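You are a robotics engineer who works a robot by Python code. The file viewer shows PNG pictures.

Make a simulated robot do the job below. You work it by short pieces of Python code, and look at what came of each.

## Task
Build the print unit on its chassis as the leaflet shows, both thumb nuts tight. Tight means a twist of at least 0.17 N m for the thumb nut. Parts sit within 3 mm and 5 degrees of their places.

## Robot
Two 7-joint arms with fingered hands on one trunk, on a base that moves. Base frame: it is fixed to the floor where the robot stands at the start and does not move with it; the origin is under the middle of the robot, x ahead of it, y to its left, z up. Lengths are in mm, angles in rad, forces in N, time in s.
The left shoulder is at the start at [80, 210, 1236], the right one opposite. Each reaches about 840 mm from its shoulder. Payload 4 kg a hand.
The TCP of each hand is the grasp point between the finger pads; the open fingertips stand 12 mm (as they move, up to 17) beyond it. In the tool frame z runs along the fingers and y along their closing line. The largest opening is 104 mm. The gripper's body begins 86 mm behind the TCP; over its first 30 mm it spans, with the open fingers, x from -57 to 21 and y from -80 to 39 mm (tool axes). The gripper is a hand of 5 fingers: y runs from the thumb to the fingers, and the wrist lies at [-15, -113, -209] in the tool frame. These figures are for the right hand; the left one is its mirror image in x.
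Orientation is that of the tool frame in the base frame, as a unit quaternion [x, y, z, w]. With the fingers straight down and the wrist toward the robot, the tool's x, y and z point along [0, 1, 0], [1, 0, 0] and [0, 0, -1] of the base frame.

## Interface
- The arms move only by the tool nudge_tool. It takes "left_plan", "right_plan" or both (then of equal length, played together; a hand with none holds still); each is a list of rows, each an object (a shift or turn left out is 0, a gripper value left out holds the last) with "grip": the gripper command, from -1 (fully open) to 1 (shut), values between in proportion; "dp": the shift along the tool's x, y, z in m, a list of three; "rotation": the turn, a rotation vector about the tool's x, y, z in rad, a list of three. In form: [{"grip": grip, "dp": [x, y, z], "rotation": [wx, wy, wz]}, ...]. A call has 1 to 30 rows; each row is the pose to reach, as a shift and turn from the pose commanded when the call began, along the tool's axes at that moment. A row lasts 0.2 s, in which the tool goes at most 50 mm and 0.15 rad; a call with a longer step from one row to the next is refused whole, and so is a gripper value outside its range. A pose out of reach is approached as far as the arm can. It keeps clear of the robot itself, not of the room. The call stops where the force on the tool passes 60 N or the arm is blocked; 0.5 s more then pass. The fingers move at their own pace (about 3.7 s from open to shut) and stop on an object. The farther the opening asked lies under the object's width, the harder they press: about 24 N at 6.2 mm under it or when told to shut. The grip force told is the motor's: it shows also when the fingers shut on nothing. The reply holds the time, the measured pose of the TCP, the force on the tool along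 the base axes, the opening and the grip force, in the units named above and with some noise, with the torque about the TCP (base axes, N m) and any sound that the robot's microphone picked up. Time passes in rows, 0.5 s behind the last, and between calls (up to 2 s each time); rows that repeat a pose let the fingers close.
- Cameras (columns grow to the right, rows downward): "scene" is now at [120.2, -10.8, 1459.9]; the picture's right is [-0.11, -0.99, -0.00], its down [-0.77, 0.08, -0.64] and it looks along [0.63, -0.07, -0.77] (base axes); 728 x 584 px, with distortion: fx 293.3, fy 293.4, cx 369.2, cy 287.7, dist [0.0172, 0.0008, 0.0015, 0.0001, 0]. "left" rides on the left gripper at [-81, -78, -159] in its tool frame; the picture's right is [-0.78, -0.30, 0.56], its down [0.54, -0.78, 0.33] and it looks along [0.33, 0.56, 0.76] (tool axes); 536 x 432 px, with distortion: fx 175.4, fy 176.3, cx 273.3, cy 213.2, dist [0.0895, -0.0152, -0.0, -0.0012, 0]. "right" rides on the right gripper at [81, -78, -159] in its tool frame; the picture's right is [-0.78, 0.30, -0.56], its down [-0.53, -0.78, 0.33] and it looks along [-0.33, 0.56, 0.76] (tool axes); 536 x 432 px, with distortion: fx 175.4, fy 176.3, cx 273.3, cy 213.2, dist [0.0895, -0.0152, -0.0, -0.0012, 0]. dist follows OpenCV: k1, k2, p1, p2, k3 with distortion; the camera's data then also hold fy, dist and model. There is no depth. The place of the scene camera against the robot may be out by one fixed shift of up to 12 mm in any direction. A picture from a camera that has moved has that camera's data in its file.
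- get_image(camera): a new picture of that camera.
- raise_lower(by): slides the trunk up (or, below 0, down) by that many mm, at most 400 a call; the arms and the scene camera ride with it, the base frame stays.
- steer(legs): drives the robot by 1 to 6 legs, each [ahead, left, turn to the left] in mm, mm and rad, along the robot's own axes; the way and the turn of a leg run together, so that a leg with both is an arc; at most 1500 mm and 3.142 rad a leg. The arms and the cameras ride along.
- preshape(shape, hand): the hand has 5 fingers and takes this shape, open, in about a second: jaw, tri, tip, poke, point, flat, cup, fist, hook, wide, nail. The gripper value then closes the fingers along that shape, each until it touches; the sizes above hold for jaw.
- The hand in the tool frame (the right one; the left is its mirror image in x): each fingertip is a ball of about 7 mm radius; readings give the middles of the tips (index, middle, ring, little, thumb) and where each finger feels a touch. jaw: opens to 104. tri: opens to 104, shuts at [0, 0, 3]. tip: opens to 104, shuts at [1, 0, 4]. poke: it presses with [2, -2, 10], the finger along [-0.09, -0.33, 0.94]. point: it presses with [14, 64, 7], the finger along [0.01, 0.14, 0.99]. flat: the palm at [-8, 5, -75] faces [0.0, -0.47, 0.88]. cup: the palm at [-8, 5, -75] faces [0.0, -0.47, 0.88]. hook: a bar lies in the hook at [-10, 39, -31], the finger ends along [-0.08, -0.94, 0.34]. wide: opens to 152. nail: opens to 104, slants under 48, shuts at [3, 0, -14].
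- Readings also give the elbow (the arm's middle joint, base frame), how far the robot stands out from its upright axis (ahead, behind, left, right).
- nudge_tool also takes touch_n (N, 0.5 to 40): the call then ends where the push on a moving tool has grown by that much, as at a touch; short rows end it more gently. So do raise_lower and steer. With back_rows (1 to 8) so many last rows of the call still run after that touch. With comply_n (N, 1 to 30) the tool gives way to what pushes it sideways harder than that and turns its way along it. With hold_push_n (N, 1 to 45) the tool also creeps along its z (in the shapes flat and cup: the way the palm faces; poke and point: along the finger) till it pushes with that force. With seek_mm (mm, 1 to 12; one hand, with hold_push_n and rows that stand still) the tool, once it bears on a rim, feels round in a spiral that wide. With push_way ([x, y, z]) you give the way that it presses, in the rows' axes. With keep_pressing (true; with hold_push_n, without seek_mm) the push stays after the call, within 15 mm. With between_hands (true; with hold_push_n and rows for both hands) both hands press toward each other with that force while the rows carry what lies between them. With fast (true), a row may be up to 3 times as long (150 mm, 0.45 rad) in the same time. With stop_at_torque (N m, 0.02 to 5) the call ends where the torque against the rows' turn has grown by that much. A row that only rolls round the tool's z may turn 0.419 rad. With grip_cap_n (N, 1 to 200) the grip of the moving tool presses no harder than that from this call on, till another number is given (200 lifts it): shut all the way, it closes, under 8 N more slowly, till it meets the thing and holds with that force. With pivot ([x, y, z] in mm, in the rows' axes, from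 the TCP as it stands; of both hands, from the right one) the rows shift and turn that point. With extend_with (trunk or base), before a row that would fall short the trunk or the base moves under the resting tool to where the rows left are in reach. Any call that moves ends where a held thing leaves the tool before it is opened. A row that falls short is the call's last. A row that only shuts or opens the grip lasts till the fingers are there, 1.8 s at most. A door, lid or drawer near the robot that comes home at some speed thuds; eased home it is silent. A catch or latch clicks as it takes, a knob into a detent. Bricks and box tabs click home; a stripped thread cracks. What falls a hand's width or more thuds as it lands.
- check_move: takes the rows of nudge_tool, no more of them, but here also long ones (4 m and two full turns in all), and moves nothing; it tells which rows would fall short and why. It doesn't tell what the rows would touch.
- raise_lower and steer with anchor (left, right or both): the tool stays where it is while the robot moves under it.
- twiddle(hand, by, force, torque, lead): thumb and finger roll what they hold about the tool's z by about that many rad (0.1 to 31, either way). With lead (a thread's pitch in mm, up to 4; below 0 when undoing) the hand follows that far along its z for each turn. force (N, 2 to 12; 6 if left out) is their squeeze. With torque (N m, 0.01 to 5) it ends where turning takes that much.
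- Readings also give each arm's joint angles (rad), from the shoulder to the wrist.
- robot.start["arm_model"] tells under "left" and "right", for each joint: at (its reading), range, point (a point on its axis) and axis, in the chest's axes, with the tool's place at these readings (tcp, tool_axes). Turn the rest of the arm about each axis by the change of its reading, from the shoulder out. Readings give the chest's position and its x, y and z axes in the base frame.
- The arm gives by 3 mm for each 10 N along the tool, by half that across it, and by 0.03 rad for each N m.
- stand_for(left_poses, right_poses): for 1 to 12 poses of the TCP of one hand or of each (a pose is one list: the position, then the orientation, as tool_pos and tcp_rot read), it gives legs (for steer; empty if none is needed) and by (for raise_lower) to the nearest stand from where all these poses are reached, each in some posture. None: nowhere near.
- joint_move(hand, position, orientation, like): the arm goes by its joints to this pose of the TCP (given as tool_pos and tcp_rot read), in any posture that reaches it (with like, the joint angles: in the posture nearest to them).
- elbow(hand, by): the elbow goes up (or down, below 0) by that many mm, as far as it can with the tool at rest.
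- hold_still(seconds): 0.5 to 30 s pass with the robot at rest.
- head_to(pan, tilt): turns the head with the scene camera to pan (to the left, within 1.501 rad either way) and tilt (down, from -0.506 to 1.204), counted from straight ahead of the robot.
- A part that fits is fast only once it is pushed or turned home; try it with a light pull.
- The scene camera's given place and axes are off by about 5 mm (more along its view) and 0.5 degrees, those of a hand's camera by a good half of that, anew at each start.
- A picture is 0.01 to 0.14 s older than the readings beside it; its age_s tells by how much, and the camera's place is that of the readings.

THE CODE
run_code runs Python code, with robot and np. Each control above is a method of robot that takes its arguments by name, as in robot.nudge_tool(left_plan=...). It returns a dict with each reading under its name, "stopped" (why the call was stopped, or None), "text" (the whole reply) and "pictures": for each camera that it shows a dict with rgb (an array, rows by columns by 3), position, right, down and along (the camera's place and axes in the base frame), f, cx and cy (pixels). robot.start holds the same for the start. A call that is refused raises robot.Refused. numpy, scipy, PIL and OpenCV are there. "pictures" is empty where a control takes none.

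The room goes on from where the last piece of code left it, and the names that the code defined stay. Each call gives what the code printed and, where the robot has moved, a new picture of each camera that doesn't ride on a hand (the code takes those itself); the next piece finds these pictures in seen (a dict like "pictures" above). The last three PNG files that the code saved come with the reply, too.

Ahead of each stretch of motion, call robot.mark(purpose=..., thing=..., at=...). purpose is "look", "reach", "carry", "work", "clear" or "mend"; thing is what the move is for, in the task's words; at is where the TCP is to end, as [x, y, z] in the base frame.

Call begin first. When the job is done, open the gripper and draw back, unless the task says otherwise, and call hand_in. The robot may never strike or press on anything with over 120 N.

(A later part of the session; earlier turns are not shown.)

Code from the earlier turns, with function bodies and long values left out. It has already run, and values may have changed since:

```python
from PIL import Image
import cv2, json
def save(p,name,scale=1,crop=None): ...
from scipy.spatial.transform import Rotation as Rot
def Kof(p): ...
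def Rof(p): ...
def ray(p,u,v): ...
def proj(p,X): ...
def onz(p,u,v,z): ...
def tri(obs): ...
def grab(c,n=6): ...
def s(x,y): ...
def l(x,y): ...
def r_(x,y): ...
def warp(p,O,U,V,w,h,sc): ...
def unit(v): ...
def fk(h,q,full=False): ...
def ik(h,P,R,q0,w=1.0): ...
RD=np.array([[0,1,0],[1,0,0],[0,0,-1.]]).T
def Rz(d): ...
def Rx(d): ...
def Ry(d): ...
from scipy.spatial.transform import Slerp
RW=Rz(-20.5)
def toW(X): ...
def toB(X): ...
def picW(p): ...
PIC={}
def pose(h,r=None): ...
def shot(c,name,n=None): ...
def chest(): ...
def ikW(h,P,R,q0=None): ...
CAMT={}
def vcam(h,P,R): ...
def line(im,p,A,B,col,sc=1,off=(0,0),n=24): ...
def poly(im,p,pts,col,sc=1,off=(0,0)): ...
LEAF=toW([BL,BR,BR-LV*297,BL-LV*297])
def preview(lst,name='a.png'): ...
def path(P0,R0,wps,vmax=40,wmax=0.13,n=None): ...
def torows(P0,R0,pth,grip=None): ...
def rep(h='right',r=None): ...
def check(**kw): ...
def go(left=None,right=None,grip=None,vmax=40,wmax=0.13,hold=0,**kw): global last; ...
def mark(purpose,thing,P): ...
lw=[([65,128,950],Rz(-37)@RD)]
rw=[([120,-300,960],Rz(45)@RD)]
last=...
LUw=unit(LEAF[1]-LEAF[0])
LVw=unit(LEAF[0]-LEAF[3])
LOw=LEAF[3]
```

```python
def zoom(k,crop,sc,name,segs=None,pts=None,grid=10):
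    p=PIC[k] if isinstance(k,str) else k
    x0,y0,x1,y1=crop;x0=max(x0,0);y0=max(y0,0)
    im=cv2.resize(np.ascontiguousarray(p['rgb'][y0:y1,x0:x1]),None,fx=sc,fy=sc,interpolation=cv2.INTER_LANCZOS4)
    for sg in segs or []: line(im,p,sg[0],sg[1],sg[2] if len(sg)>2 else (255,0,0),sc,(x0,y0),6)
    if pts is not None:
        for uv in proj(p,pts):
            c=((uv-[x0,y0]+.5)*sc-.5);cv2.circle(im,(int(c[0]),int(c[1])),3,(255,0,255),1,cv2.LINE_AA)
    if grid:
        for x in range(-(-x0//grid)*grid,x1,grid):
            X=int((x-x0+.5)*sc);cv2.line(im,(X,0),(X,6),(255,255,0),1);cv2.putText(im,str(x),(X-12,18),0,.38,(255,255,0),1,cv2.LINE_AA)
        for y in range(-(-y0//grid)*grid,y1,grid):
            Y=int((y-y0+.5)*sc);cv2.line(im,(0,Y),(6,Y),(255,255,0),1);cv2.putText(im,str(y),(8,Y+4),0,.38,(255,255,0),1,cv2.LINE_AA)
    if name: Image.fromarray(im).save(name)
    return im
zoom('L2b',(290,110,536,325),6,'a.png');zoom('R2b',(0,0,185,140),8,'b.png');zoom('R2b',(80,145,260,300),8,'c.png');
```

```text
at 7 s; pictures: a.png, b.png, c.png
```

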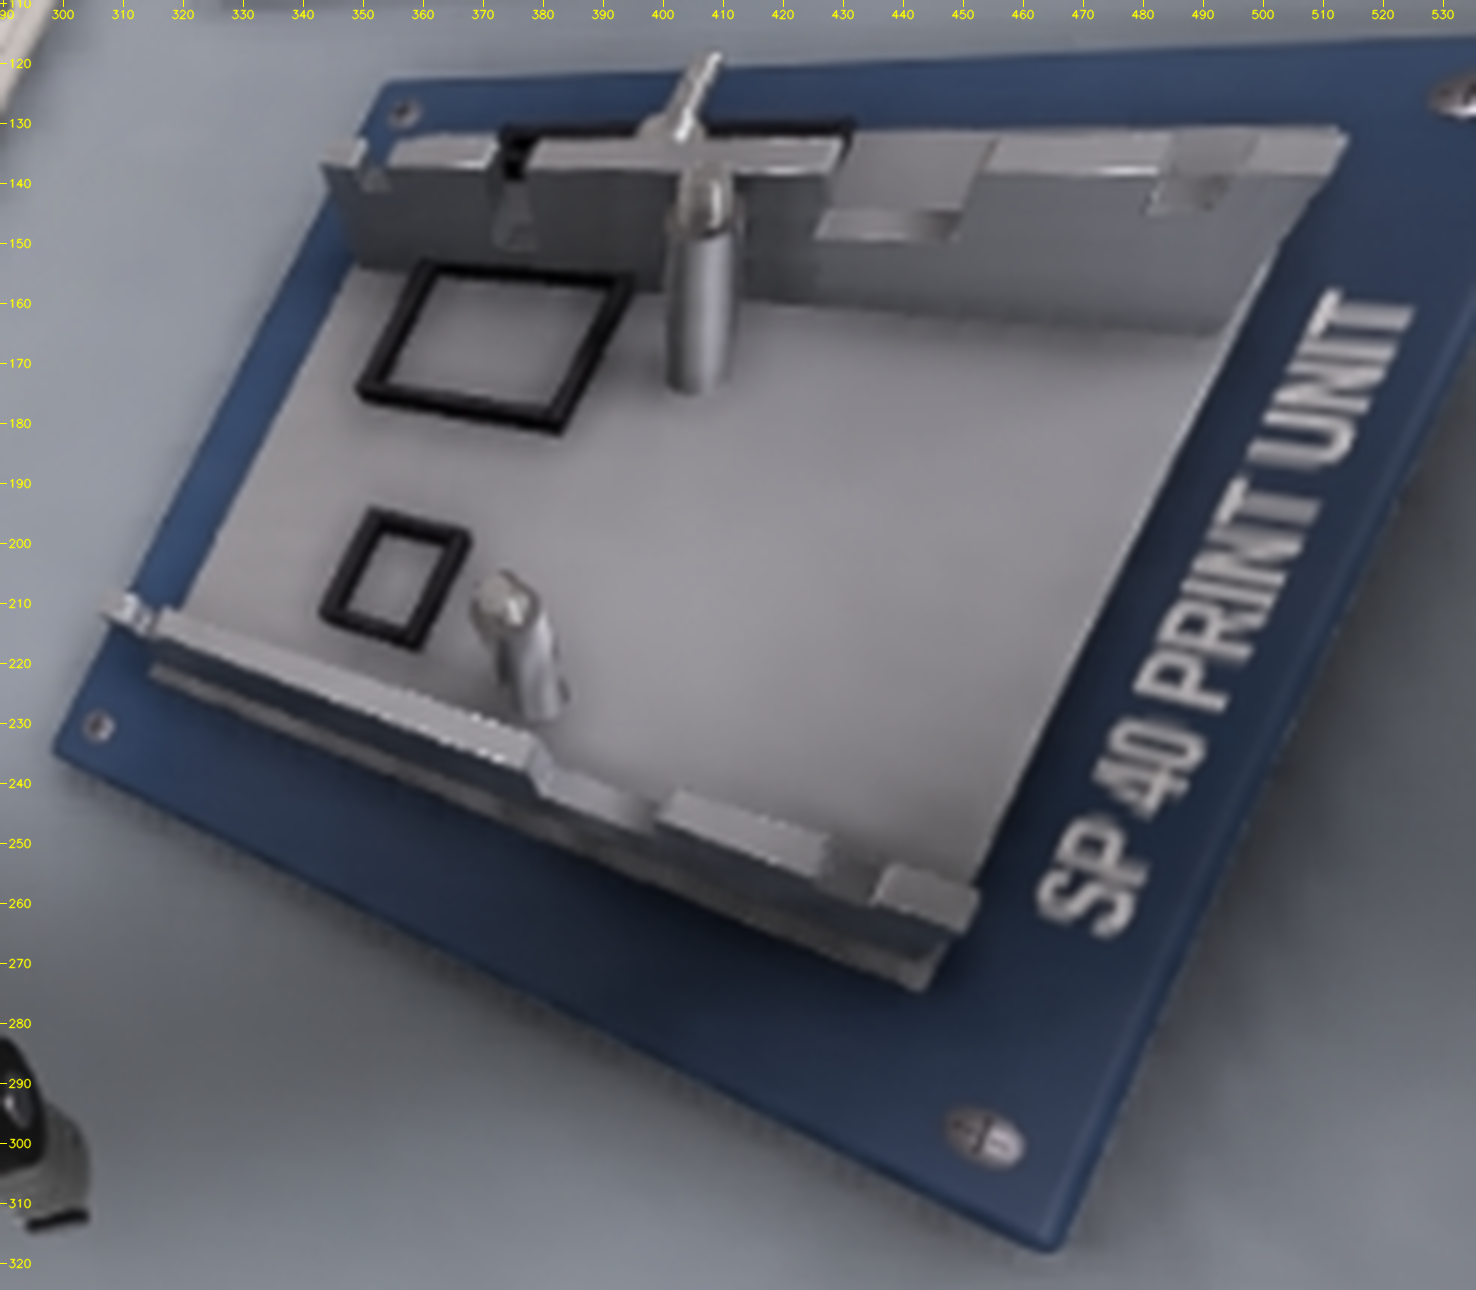

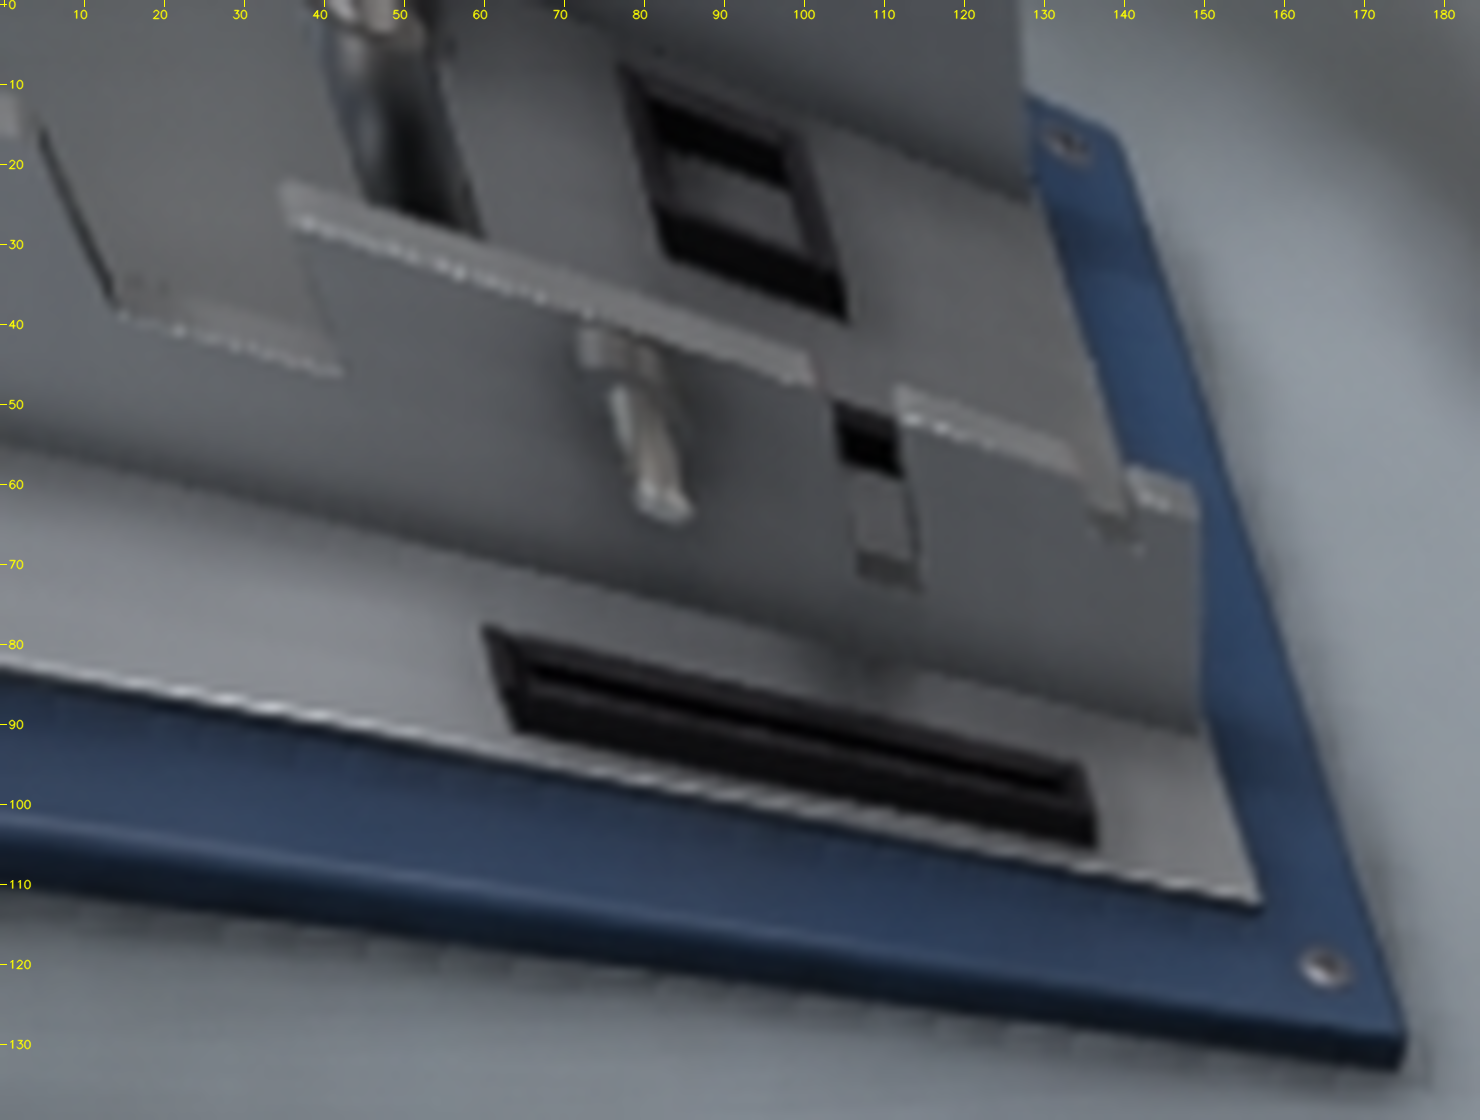

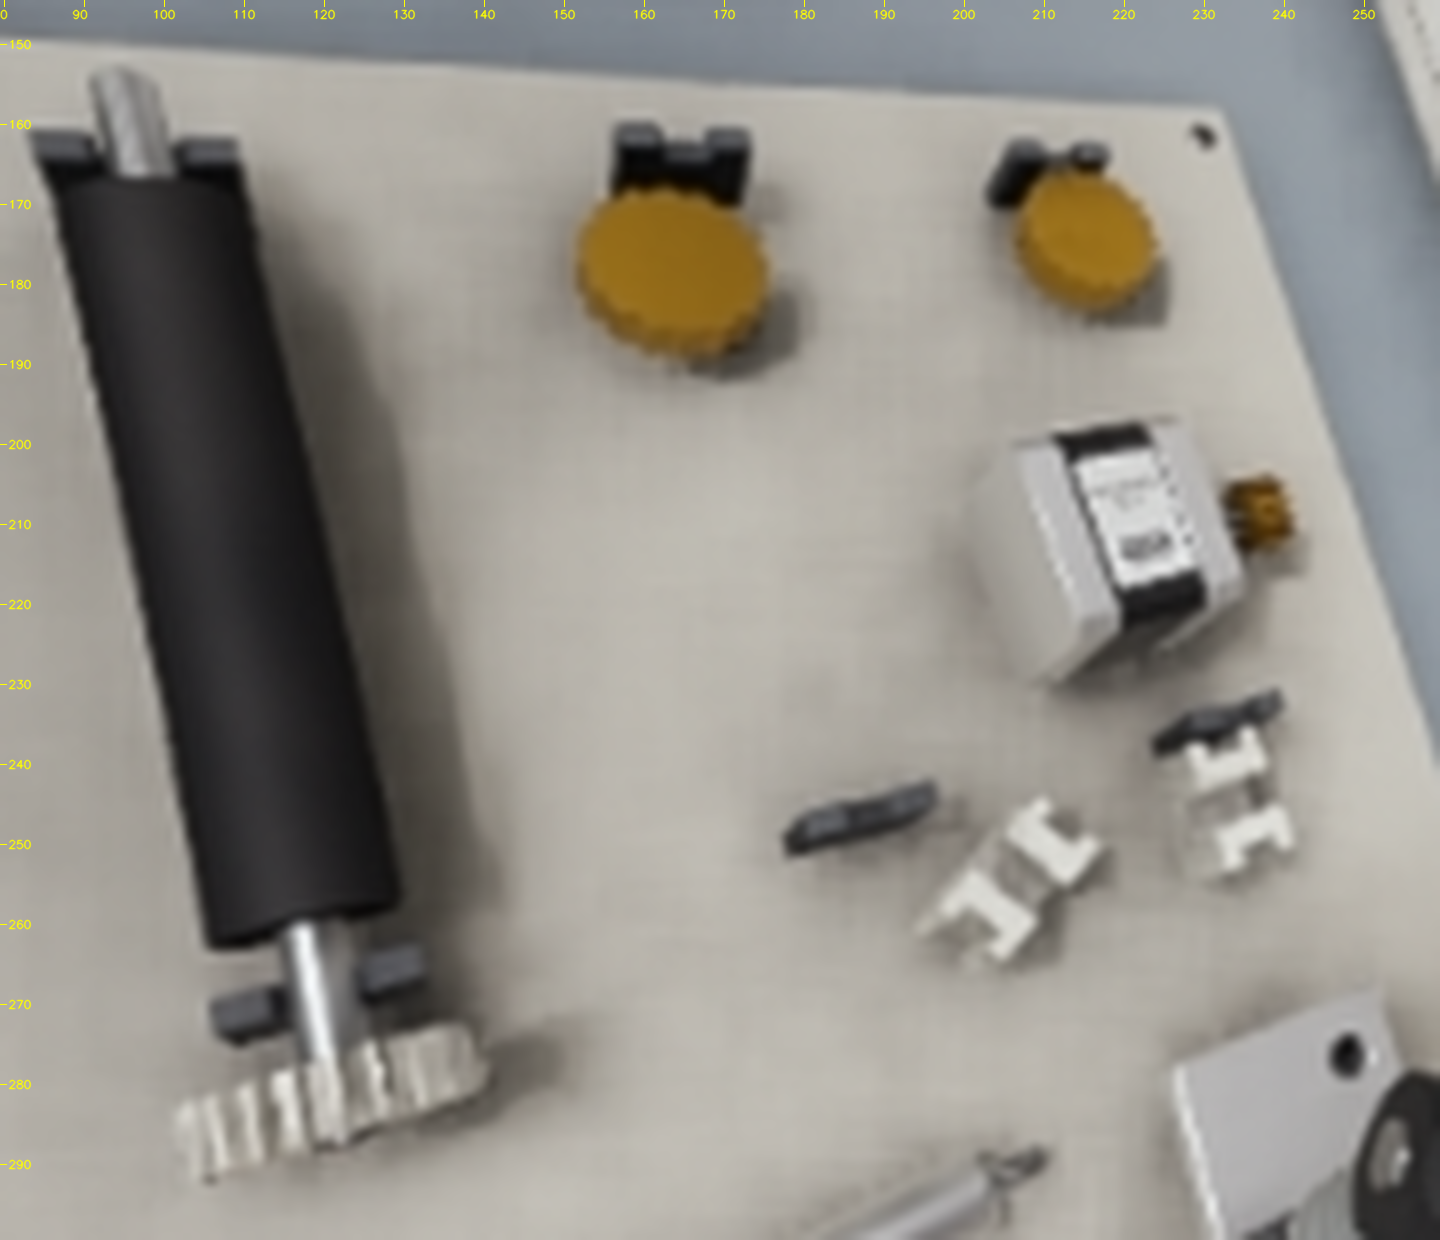

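```python
def px(k,crop,sc): 
    return lambda x,y:(PIC[k],crop[0]+(x+.5)/sc-.5,crop[1]+(y+.5)/sc-.5)
A=px('L2b',(290,110),6);B=px('R2b',(0,0),8);C=px('R2b',(80,145),8);D=px('L1',(0,0),2);E=px('R0',(0,0),7);Lf=px('L2b',(0,0),2.5);Rf=px('R2b',(0,0),2.5);G=px('R1',(0,0),2)
def T(n,*o):
    X,e=tri(o);print(n,X.round(1),e);return X
T('screwFR',A(404,112),B(1325,968),D(850,519),E(897,647))
T('screwFL',A(98,726),B(1067,146),D(685,581))
T('screwNL',A(985,1137),D(777,767),(PIC['L0'],275+166/8-.5,170+676/8-.5))
T('screwNR',A(1462,97),D(1026,728),E(122,699))
T('plateFR',B(1262,905),D(843,530),E(845,615))
T('Rwall far top outer',A(331,141),B(1198,515),E(727,378))
T('Rwall far bottom outer',B(1198,735),E(748,510))
T('Rwall near top outer',A(1342,128),D(957,735))
T('notch far top outer',A(843,140),B(287,222),E(282,357))
T('notch near top outer',A(998,138),B(35,128),E(170,345))
T('notch far bot outer',A(828,210),B(342,375),E(312,432))
T('notch near bot outer',A(965,210),B(115,315),E(218,428))
T('mslot near top outer',A(540,140),B(815,383),E(535,372))
T('mslot far top outer',A(499,140),B(900,415),E(566,373))
T('axle tip',A(710,58),B(665,507),E(513,465))
T('cover slot far outer top',A(503,123),B(1095,810),E(750,590))
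T('cover slot near outer top',A(857,120),B(505,690),E(462,590))
T('sens far right top',A(370,506),B(838,283),E(403,255))
T('sens far left top',A(318,612),B(802,135),E(325,155))
T('sens near right top',A(470,529),B(655,215),E(300,248))
T('sens near left top',A(417,648),B(618,62),E(215,147))
T('R stud top',A(705,175),D(853,643),E(228,165))
T('L stud top',A(497,606),D(760,664))
T('L wall near top outer',A(965,935),D(783,757))
T('tray FL',Lf(818,255),C(1202,133),D(852,422),G(259,320))
T('tray FR',Rf(725,867),G(507,474))
T('nut1',Lf(887,187),C(1087,230),G(262,360),D(925,433))
T('nut2',Lf(1016,150),C(672,260),G(203,416),D(1006,497))
T('motor label',Lf(962,48),C(1135,515),G(320,404))
T('pinion',Lf(908,102),C(1258,512),G(339,388))
```

```text
screwFR [ 77.7 -77.4 872. ] [[-0.8, 0.5], [0.5, -0.3], [0.8, 0.0], [-0.6, 0.1]]
screwFL [ 79.   96.6 873.3] [[-0.8, 0.5], [-0.2, -0.1], [0.7, 0.0]]
screwNL [-77.3  99.1 870.9] [[-0.2, 2.1], [1.1, 0.9], [0.2, -0.6]]
screwNR [-78.5 -74.6 871. ] [[0.5, 0.5], [0.4, -0.1], [0.2, -0.2]]
plateFR [ 71.6 -65.7 871.3] [[0.9, -0.1], [0.2, -0.1], [-0.6, 0.1]]
Rwall far top outer [ 67.7 -37.6 915.5] [[-0.8, -0.3], [0.2, 0.4], [-0.7, 0.0]]
Rwall far bottom outer [ 67.4 -39.4 878.7] [[0.0, -0.3], [0.1, 0.2]]
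Rwall near top outer [-64.5 -32.9 920.3] [[0.3, -0.1], [-0.1, -0.1]]
notch far top outer [-16.9 -36.4 915.1] [[-0.0, -0.2], [0.8, 0.0], [-0.4, 0.1]]
notch near top outer [-33.9 -35.4 916.3] [[-0.6, -0.2], [0.5, 0.2], [-0.7, -0.0]]
notch far bot outer [-17.  -36.2 897.4] [[0.5, -0.2], [1.3, 0.2], [-0.4, 0.0]]
notch near bot outer [-33.2 -36.5 898. ] [[0.2, -0.4], [2.0, -0.0], [-0.9, 0.3]]
mslot near top outer [ 26.7 -37.3 915.6] [[-0.4, -0.4], [1.1, 1.2], [-1.2, -0.5]]
mslot far top outer [ 34.  -37.3 915.3] [[-0.5, -0.1], [-0.3, 0.5], [-0.3, -0.3]]
axle tip [  8.3 -57.5 909.8] [[-0.7, -0.3], [0.6, 0.0], [-0.8, 0.2]]
cover slot far outer top [ 48.3 -66.  883.1] [[-0.3, -0.2], [0.5, 0.9], [-0.8, -0.5]]
cover slot near outer top [-11.8 -64.6 883.1] [[-0.6, -0.2], [0.2, -0.5], [-0.4, 0.4]]
sens far right top [ 36.6  28.  883.7] [[-0.1, -0.1], [0.3, -0.5], [-0.1, 0.4]]
sens far left top [ 37.4  54.1 885.3] [[-0.8, -0.4], [0.1, -0.1], [-0.8, 0.2]]
sens near right top [ 16.7  28.1 883.7] [[-0.4, -0.2], [0.2, -0.3], [-0.3, 0.3]]
sens near left top [ 17.   55.1 884.3] [[-1.2, -0.5], [-0.2, 0.1], [-0.9, 0.0]]
R stud top [ -5.4 -13.8 936.7] [[-2.1, 0.6], [1.0, 0.5], [-0.5, -0.2]]
L stud top [ -4.   57.4 930.1] [[-2.1, 0.5], [1.1, 0.8]]
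L wall near top outer [-61.9  79.4 920.6] [[-4.3, -0.5], [1.3, 1.7]]
tray FL [ 160.9 -138.1  866.9] [[-1.3, 0.0], [0.5, 0.3], [0.3, 0.0], [-1.0, 0.9]]
tray FR [ 160.6 -445.4  863.3] [[0.6, -1.0], [-0.0, 0.5]]
nut1 [ 121.1 -168.6  880.5] [[-1.2, 0.2], [0.6, 0.5], [-1.4, 0.6], [0.5, -0.1]]
nut2 [  53.5 -172.1  880.7] [[-1.8, 1.1], [1.4, 0.1], [-2.1, 1.0], [1.6, -0.2]]
motor label [ 103.  -232.   900.4] [[-1.8, 0.1], [0.2, 0.3], [-0.9, 1.1]]
pinion [ 134.6 -230.9  883.1] [[-1.1, -0.1], [0.3, 0.6], [-1.0, 0.5]]
at 7 s; pictures: none, as the robot has not moved
```

```python
CAMT['left']=(np.array([-81,-78,-159.5]),CAMT['left'][1]);CAMT['right']=(np.array([81,-78,-159.5]),CAMT['right'][1])
def lookpose(h,cam,tgt,pix,roll):
    p=vcam(h,[0,0,0],np.eye(3));d=ray(p,*pix);t=unit(np.array(tgt,float)-cam)
    a=unit(-CAMT[h][0]);a=unit(a-d*(a@d))
    lft=unit(np.cross([0,0,1],t));up=np.cross(t,lft);b=lft*np.cos(np.radians(roll))+up*np.sin(np.radians(roll))
    R=np.array([t,b,np.cross(t,b)]).T@np.array([d,a,np.cross(d,a)])
    return np.array(cam)-R@CAMT[h][0],R
qL=np.array([1.0,0.8,-1.2,1.6,1.3,-1.4,-0.8])
lst=[]
for cam,pix,roll in [([0,200,1010],(400,100),0),([0,200,1010],(330,70),0),([0,200,1010],(420,130),-15),([0,200,1010],(380,85),-15)]:
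    P_,R_=lookpose('left',cam,[0,0,905],pix,roll);lst.append(('left',P_,R_));print(P_,R_[:,2],R_[:,1],ikW('left',P_,R_,qL))
    box=np.array([[x,y,z] for x in(-24,58) for y in(-68,74) for z in(-129,11)])@R_.T+P_;print(box.min(0),box.max(0))
preview(lst)
print(onz(PIC['S2'],293,283,865),onz(PIC['S2'],218,283,865),onz(PIC['S2'],293,251,885))
```

```text
[148.112  87.488 950.931] [ 0.481 -0.366 -0.797] [ 0.005 -0.908  0.42 ] (array([ 0.818,  0.743, -0.9  ,  1.268,  1.637, -1.226, -1.694]), np.float64(0.0), np.float64(0.78), 'elbow', array([-231.,  291., 1005.]), 'wrist', array([  60.,  270., 1076.]))
[ 64.69   11.364 903.175] [ 204.598  208.363 1109.988]
[148.302  87.685 951.034] [ 0.631 -0.193 -0.752] [-0.174 -0.979  0.105] (array([ 0.879,  0.814, -1.078,  1.414,  1.496, -1.149, -1.824]), np.float64(0.0), np.float64(0.86), 'elbow', array([-231.,  313., 1022.]), 'wrist', array([  47.,  238., 1106.]))
[ 35.95    9.389 919.975] [ 210.923  180.675 1093.57 ]
[138.951 100.543 915.734] [ 0.254 -0.425 -0.869] [ 0.31  -0.815  0.489] (array([ 0.813,  0.724, -0.882,  1.154,  1.641, -1.241, -1.407]), np.float64(0.0), np.float64(0.77), 'elbow', array([-233.,  287., 1001.]), 'wrist', array([  64.,  288., 1043.]))
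[ 63.074  26.103 871.081] [ 217.823  233.63  1068.404]
[144.196 106.667 917.362] [ 0.371 -0.248 -0.895] [ 0.137 -0.939  0.317] (array([ 0.846,  0.795, -1.006,  1.243,  1.554, -1.199, -1.524]), np.float64(0.0), np.float64(0.81), 'elbow', array([-228.,  305., 1017.]), 'wrist', array([  65.,  269., 1073.]))
[ 65.035  28.726 878.444] [ 211.688  216.403 1074.47 ]
left [148.112  87.488 950.931] cam [   0.  200. 1010.] (array([ 0.619,  0.634, -0.52 ,  1.268,  1.413, -1.391, -1.702]), np.float64(0.0), np.float64(0.62), 'elbow', array([-224.,  242.,  983.]), 'wrist', array([  60.,  270., 1076.]))
left [148.302  87.685 951.034] cam [   0.  200. 1010.] (array([ 0.708,  0.667, -0.732,  1.414,  1.288, -1.333, -1.859]), np.float64(0.0), np.float64(0.67), 'elbow', array([-229.,  262.,  990.]), 'wrist', array([  47.,  238., 1106.]))
left [138.951 100.543 915.734] cam [   0.  200. 1010.] (array([ 0.596,  0.618, -0.447,  1.154,  1.379, -1.412, -1.418]), np.float64(0.0), np.float64(0.6), 'elbow', array([-225.,  235.,  980.]), 'wrist', array([  64.,  288., 1043.]))
left [144.196 106.667 917.362] cam [   0.  200. 1010.] (array([ 0.656,  0.662, -0.606,  1.243,  1.304, -1.38 , -1.551]), np.float64(0.0), np.float64(0.63), 'elbow', array([-223.,  252.,  988.]), 'wrist', array([  65.,  269., 1073.]))
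[217.044  72.567 865.   ] [235.934 270.34  865.   ] [319.97   75.859 885.   ]
at 7 s; pictures: a.png
```

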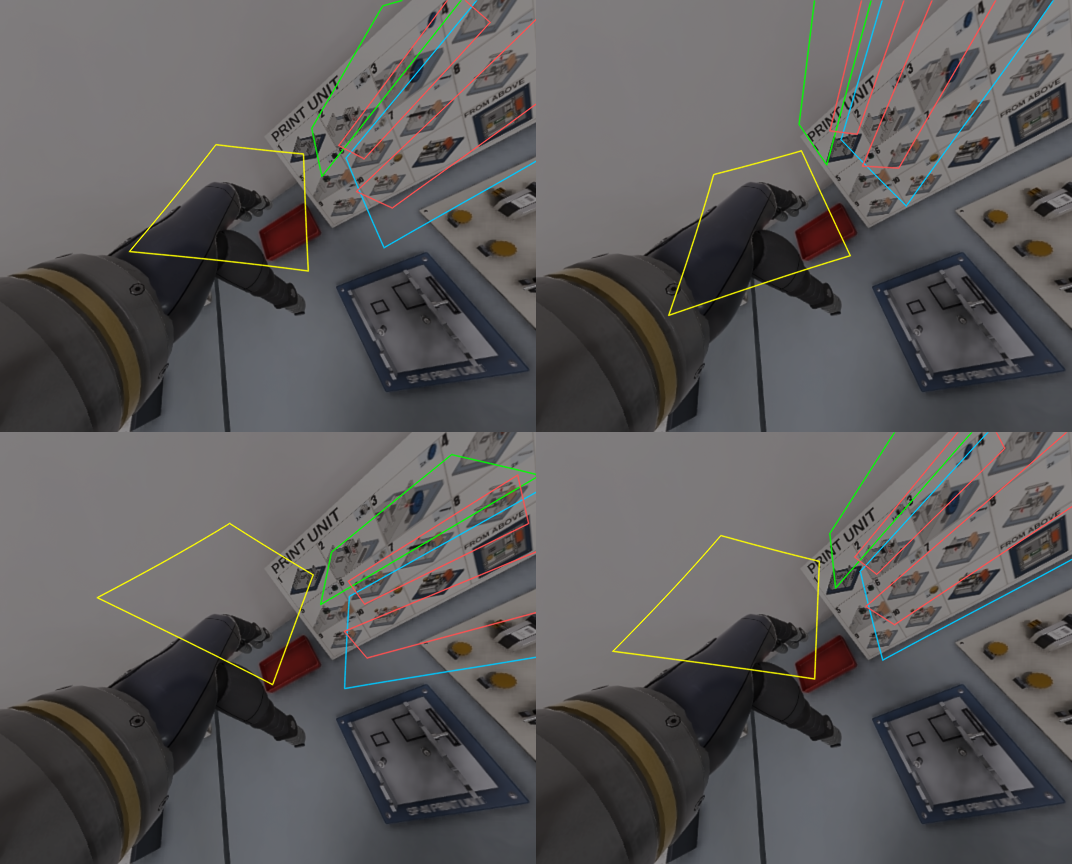

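```python
PL,RL=lookpose('left',[-10,205,1015],[0,0,905],(395,125),-6);print(PL)
mark('look','chassis',PL)
last=robot.elbow(hand='left',by=-90);print(toW(last['left_elbow']),last['left_joint angles'],last['stopped'])
check(left=[(PL,RL)])
```

```text
[133.781  98.165 937.551]
[-223.21   107.007  963.8  ] [-0.171, 0.506, 0.475, 1.787, 0.298, -1.838, -0.812] None
every row is in reach
left fingertips at the last pose, as now bent (base frame): [[824.0, 112.0, 961.0], [840.0, 109.0, 965.0], [855.0, 109.0, 974.0], [866.0, 120.0, 993.0], [851.0, 213.0, 910.0]]
at 8 s; pictures: scene
```

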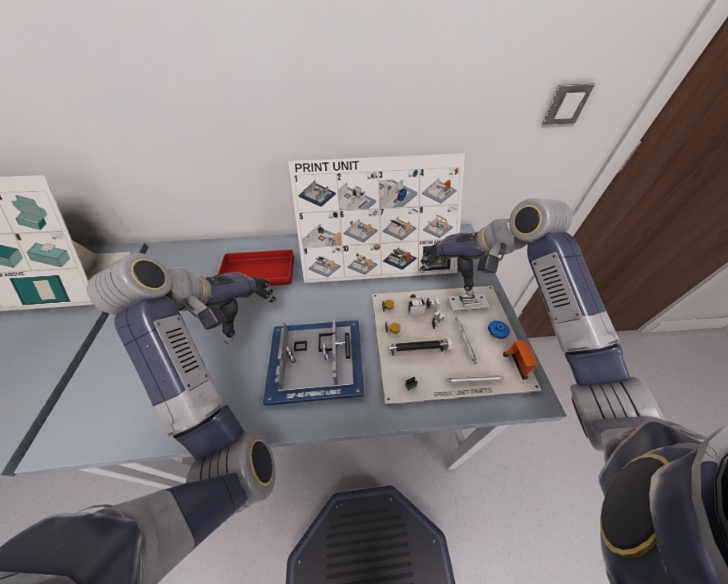

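```python
gw=lambda w:float(np.clip(1-w/52,-1,1))
shot('scene','S3')
mark('reach','motor',[103,-232,945])
last=robot.preshape(shape='tip',hand='right');print(last['right_fingertips'],last['right_width'])
go(left=[(PL,RL)],right=[([103,-232,945],Rz(90)@RD)],grip={'left':gw(10),'right':gw(42)},hold=3)
print(last['right_fingertips'],toW(last['left_elbow']),toW(last['right_elbow']),last['right_joint angles'])
def shots(n):
    for c in ['left','right','scene']: shot(c,c[0].upper()+str(n))
    for h in ['left','right']:
        P_,R_=pose(h);print(h,'camoff',(R_.T@(PIC[h[0].upper()+str(n)]['position']-P_)).round(1),end=' ')
    print()
shots(4)
save(PIC['L4'],'l.png',2.5);save(PIC['R4'],'r.png',2.5)
```

```text
[[-0.2, 58.2, 1.3], [-9.2, -2.6, -42.9], [-24.9, -7.4, -51.4], [-36.9, -8.9, -55.6], [-0.2, -59.1, 2.0]] 97.9
left t 12.0 P [134.2  96.9 938.9] rot [-81.86 -22.21 -24.85] F [-0.1 -0.4 -0.1] M [ 0.01 -0.02  0.01] w 9.1 gf 0.0 stop None
    left_mean force [0.0, 0.14, -0.21]
    left joints allow a turn about the tool's z of [1.92, -5.236]
right t 12.0 P [ 104.9 -232.1  947.1] rot [89.99 -0.09  0.13] F [ 0.  -0.4 -0.5] M [-0.02  0.    0.  ] w 42.4 gf 0.1 stop None
    right_mean force [-0.02, 0.09, 0.03]
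    right joints allow a turn about the tool's z of [2.443, -1.92]
[[-0.4, 27.9, 3.7], [-9.0, -3.6, -46.7], [-24.7, -7.5, -55.0], [-36.3, -8.2, -62.2], [-0.2, -28.7, 3.1]] [-190.486  130.559  979.2  ] [-155.765 -425.175 1052.2  ] [0.59, 0.958, -0.841, 1.206, 1.325, -1.672, -1.197]
left camoff [ -80.7  -78.9 -161.3] right camoff [  81.5  -77.3 -158.7]
at 12 s; pictures: scene, l.png, r.png
```

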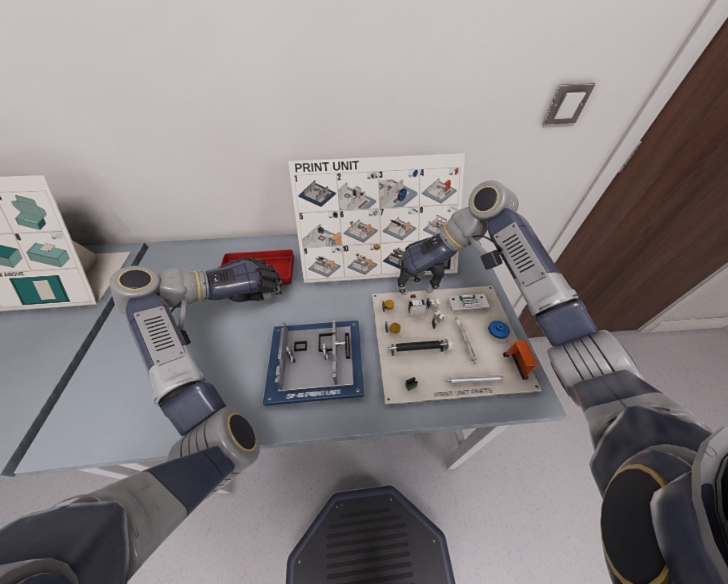

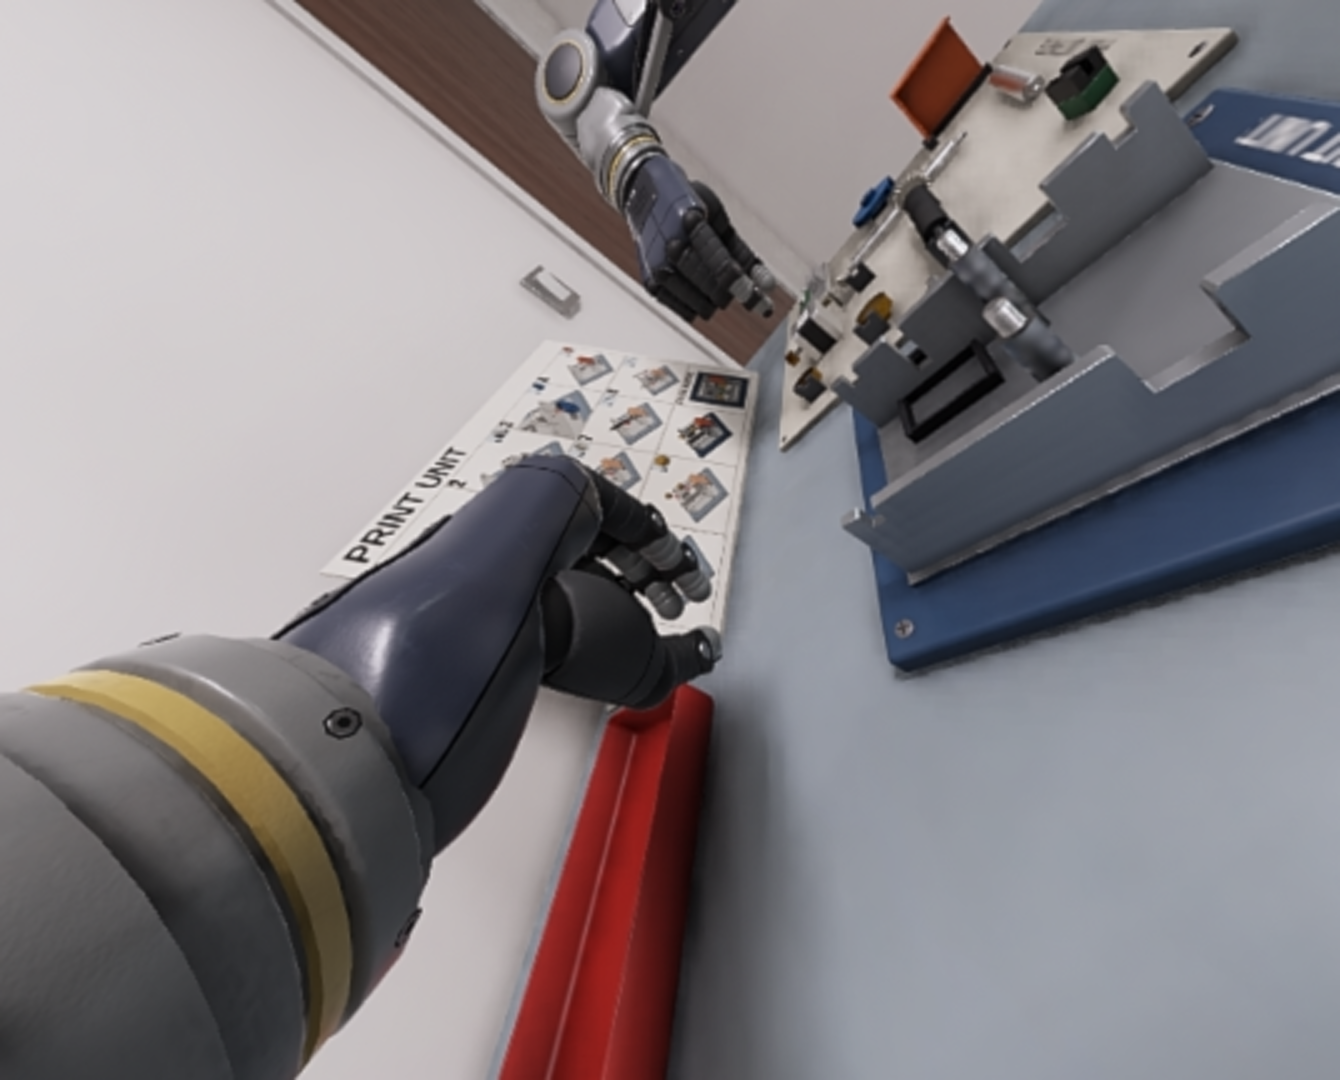

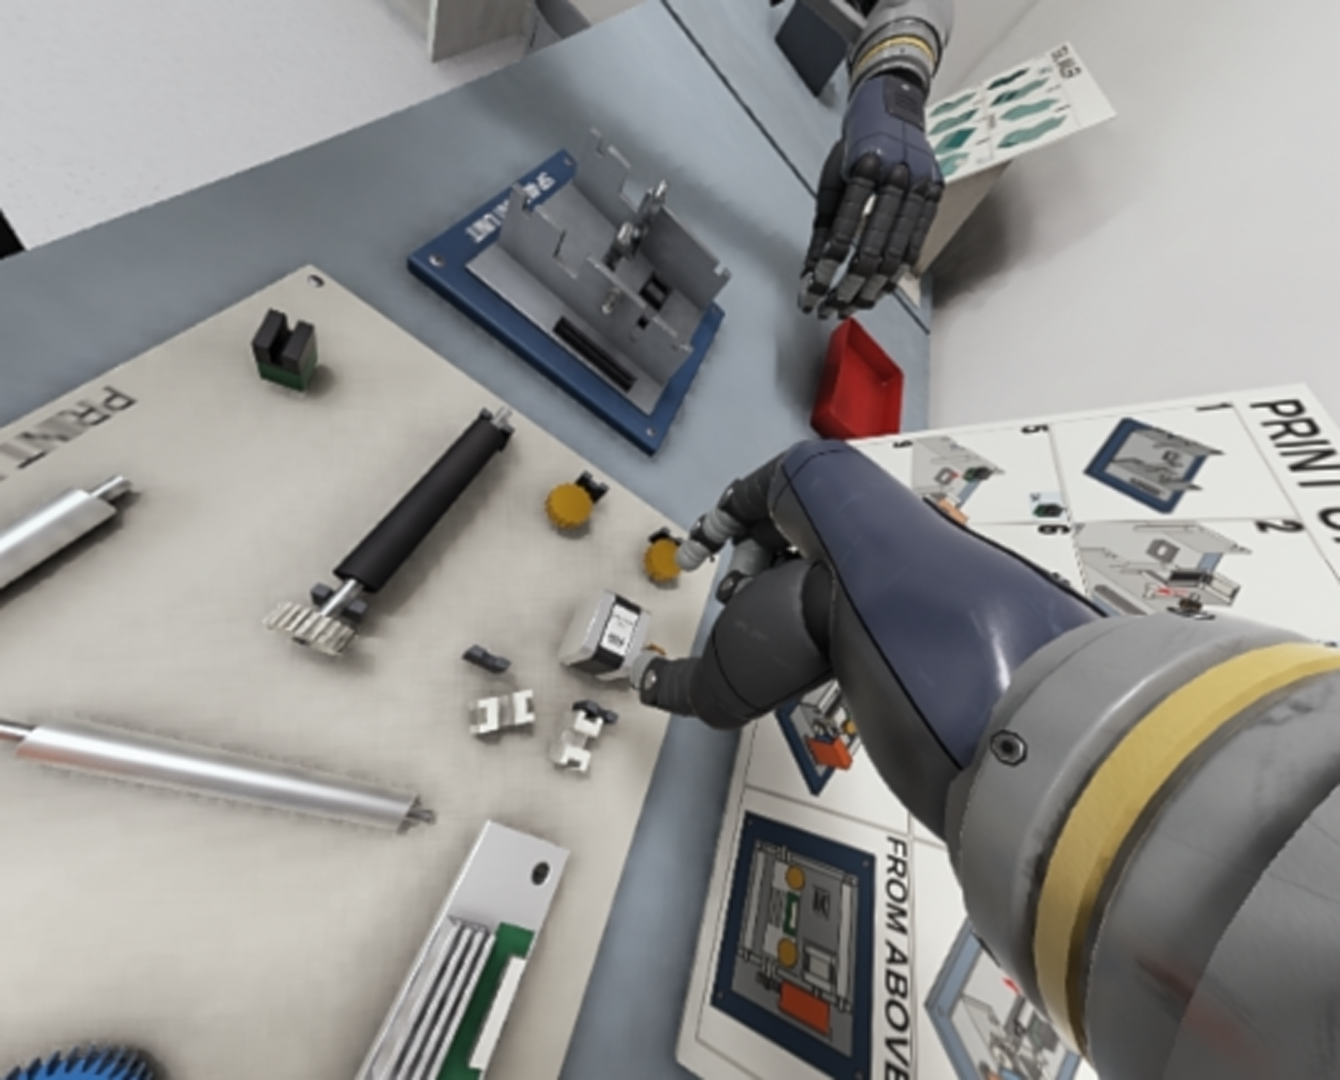

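```python
zoom('L4',(306,0,536,280),5,'a.png');zoom('R4',(90,40,300,200),7,'b.png');zoom('S3',(255,278,550,412),5,'c.png');
```

```text
at 12 s; pictures: a.png, b.png, c.png
```

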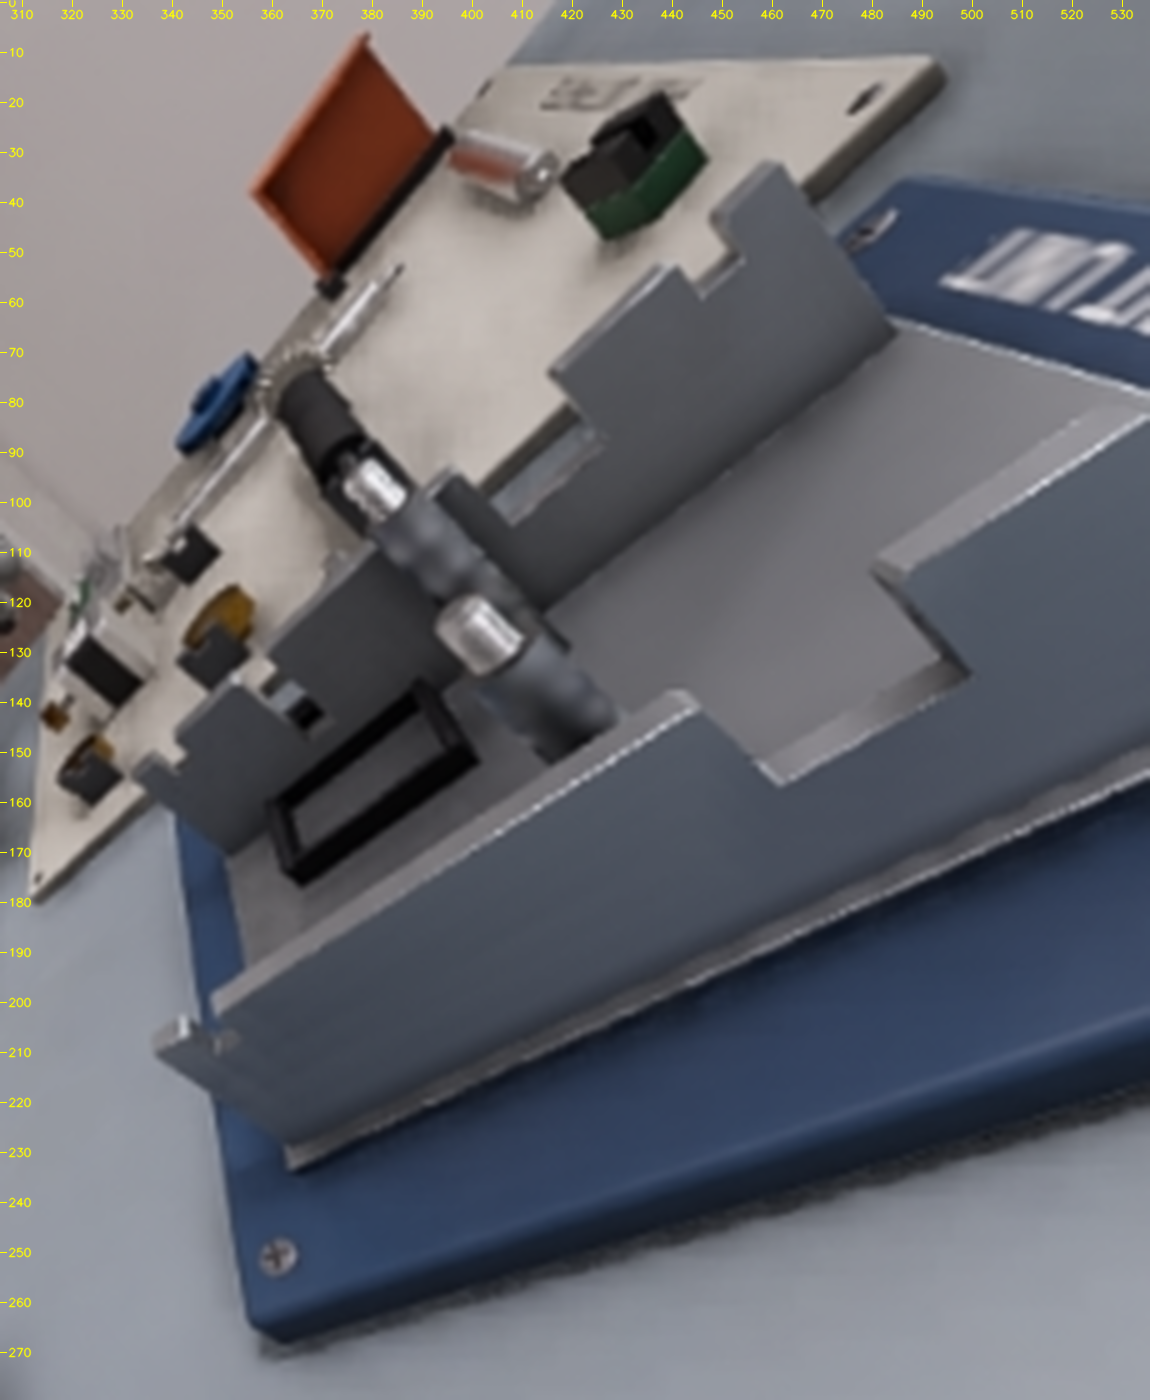

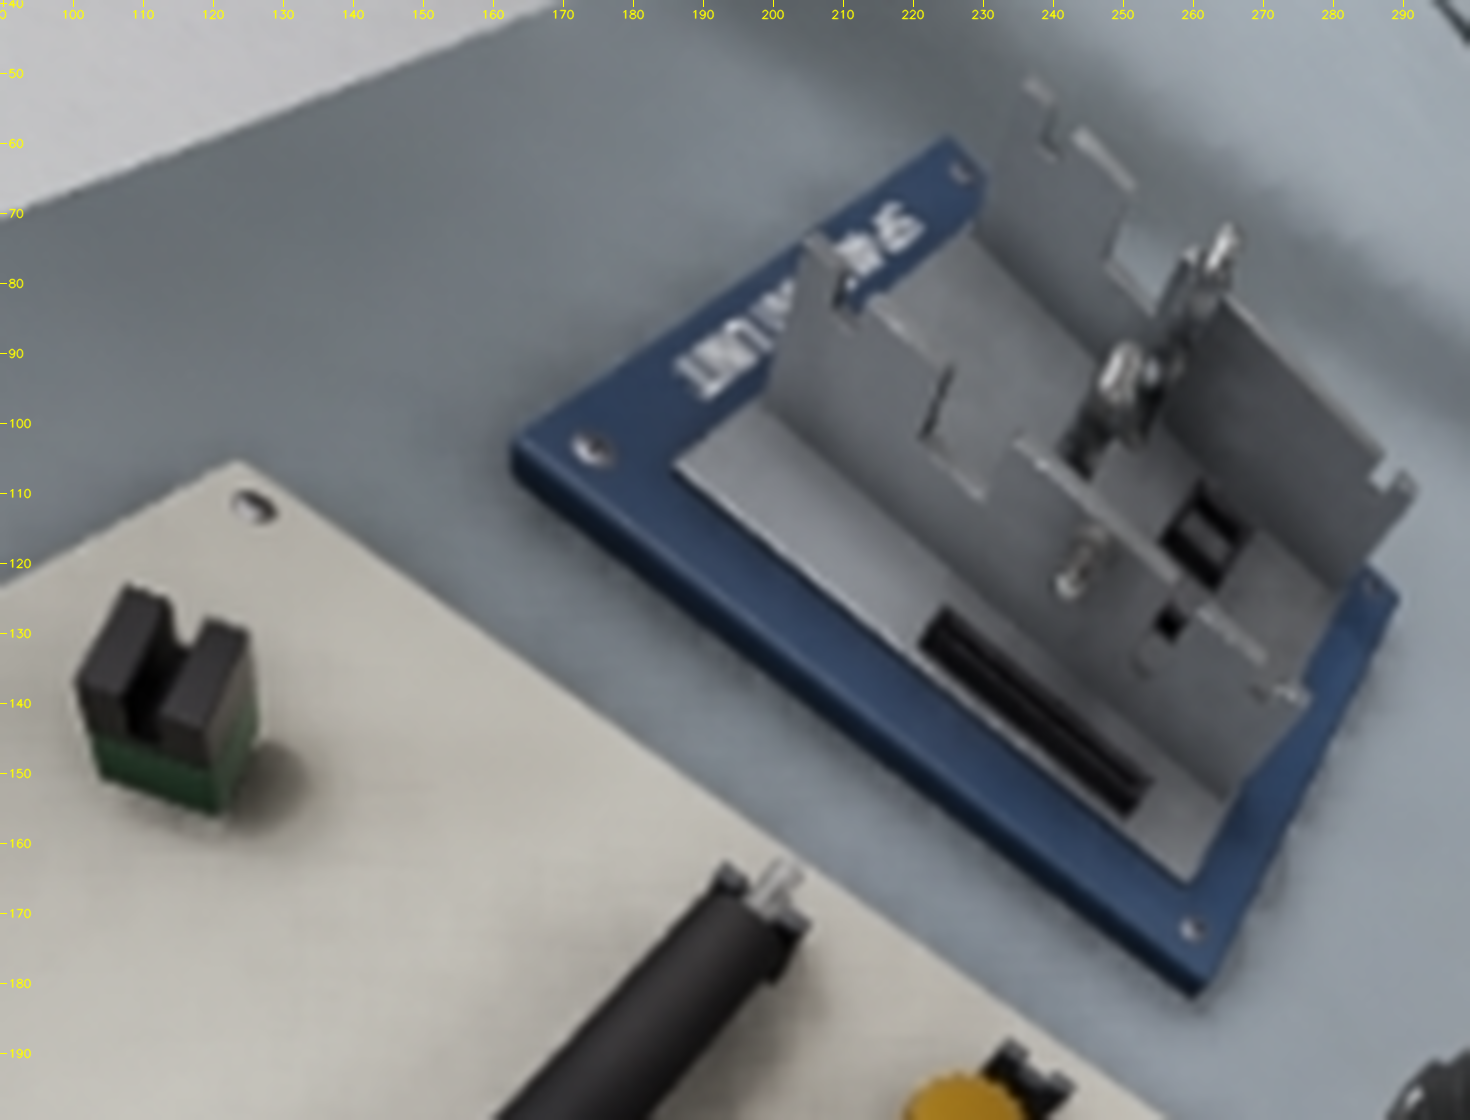

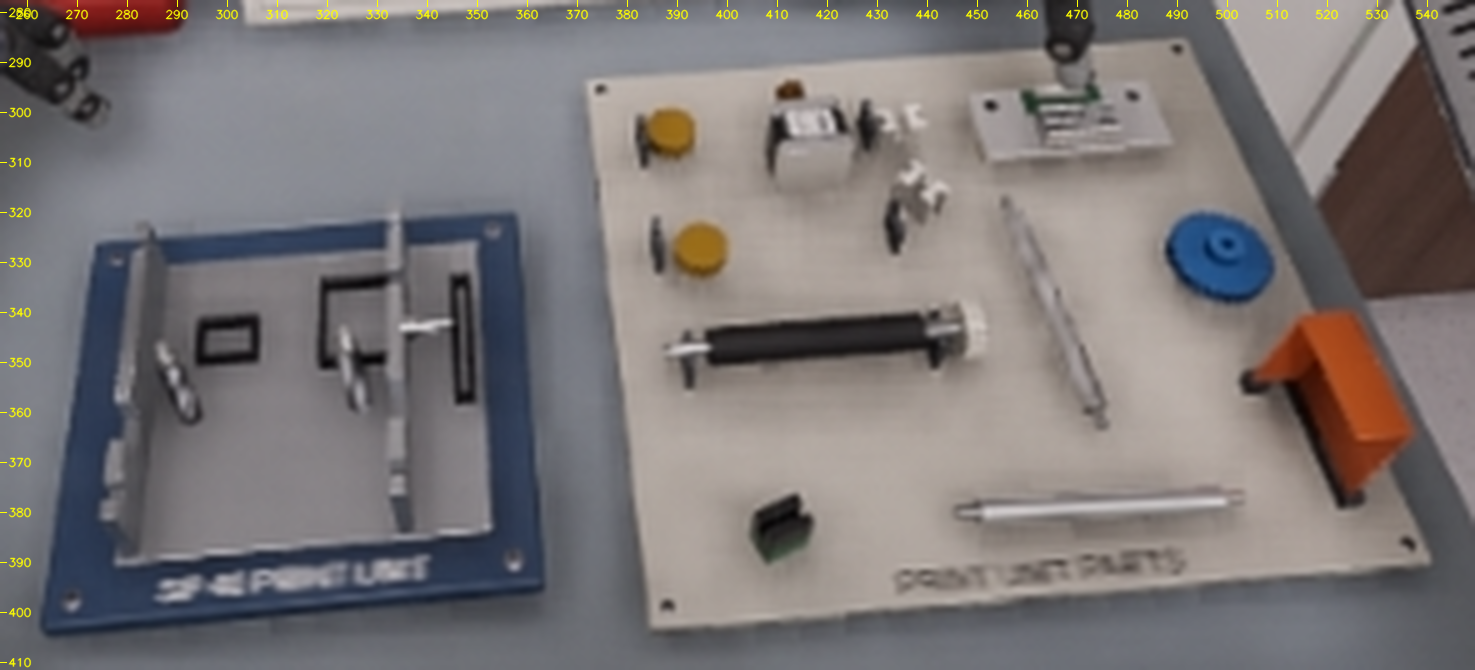

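```python
save(warp(PIC['R4'],LOw+LUw*305+LVw*180,LUw,LVw,120,115,10),'a.png')
zoom('R4',(170,170,320,320),8,'b.png');zoom('S4',(370,200,500,330),9,'c.png');
```

```text
at 12 s; pictures: a.png, b.png, c.png
```

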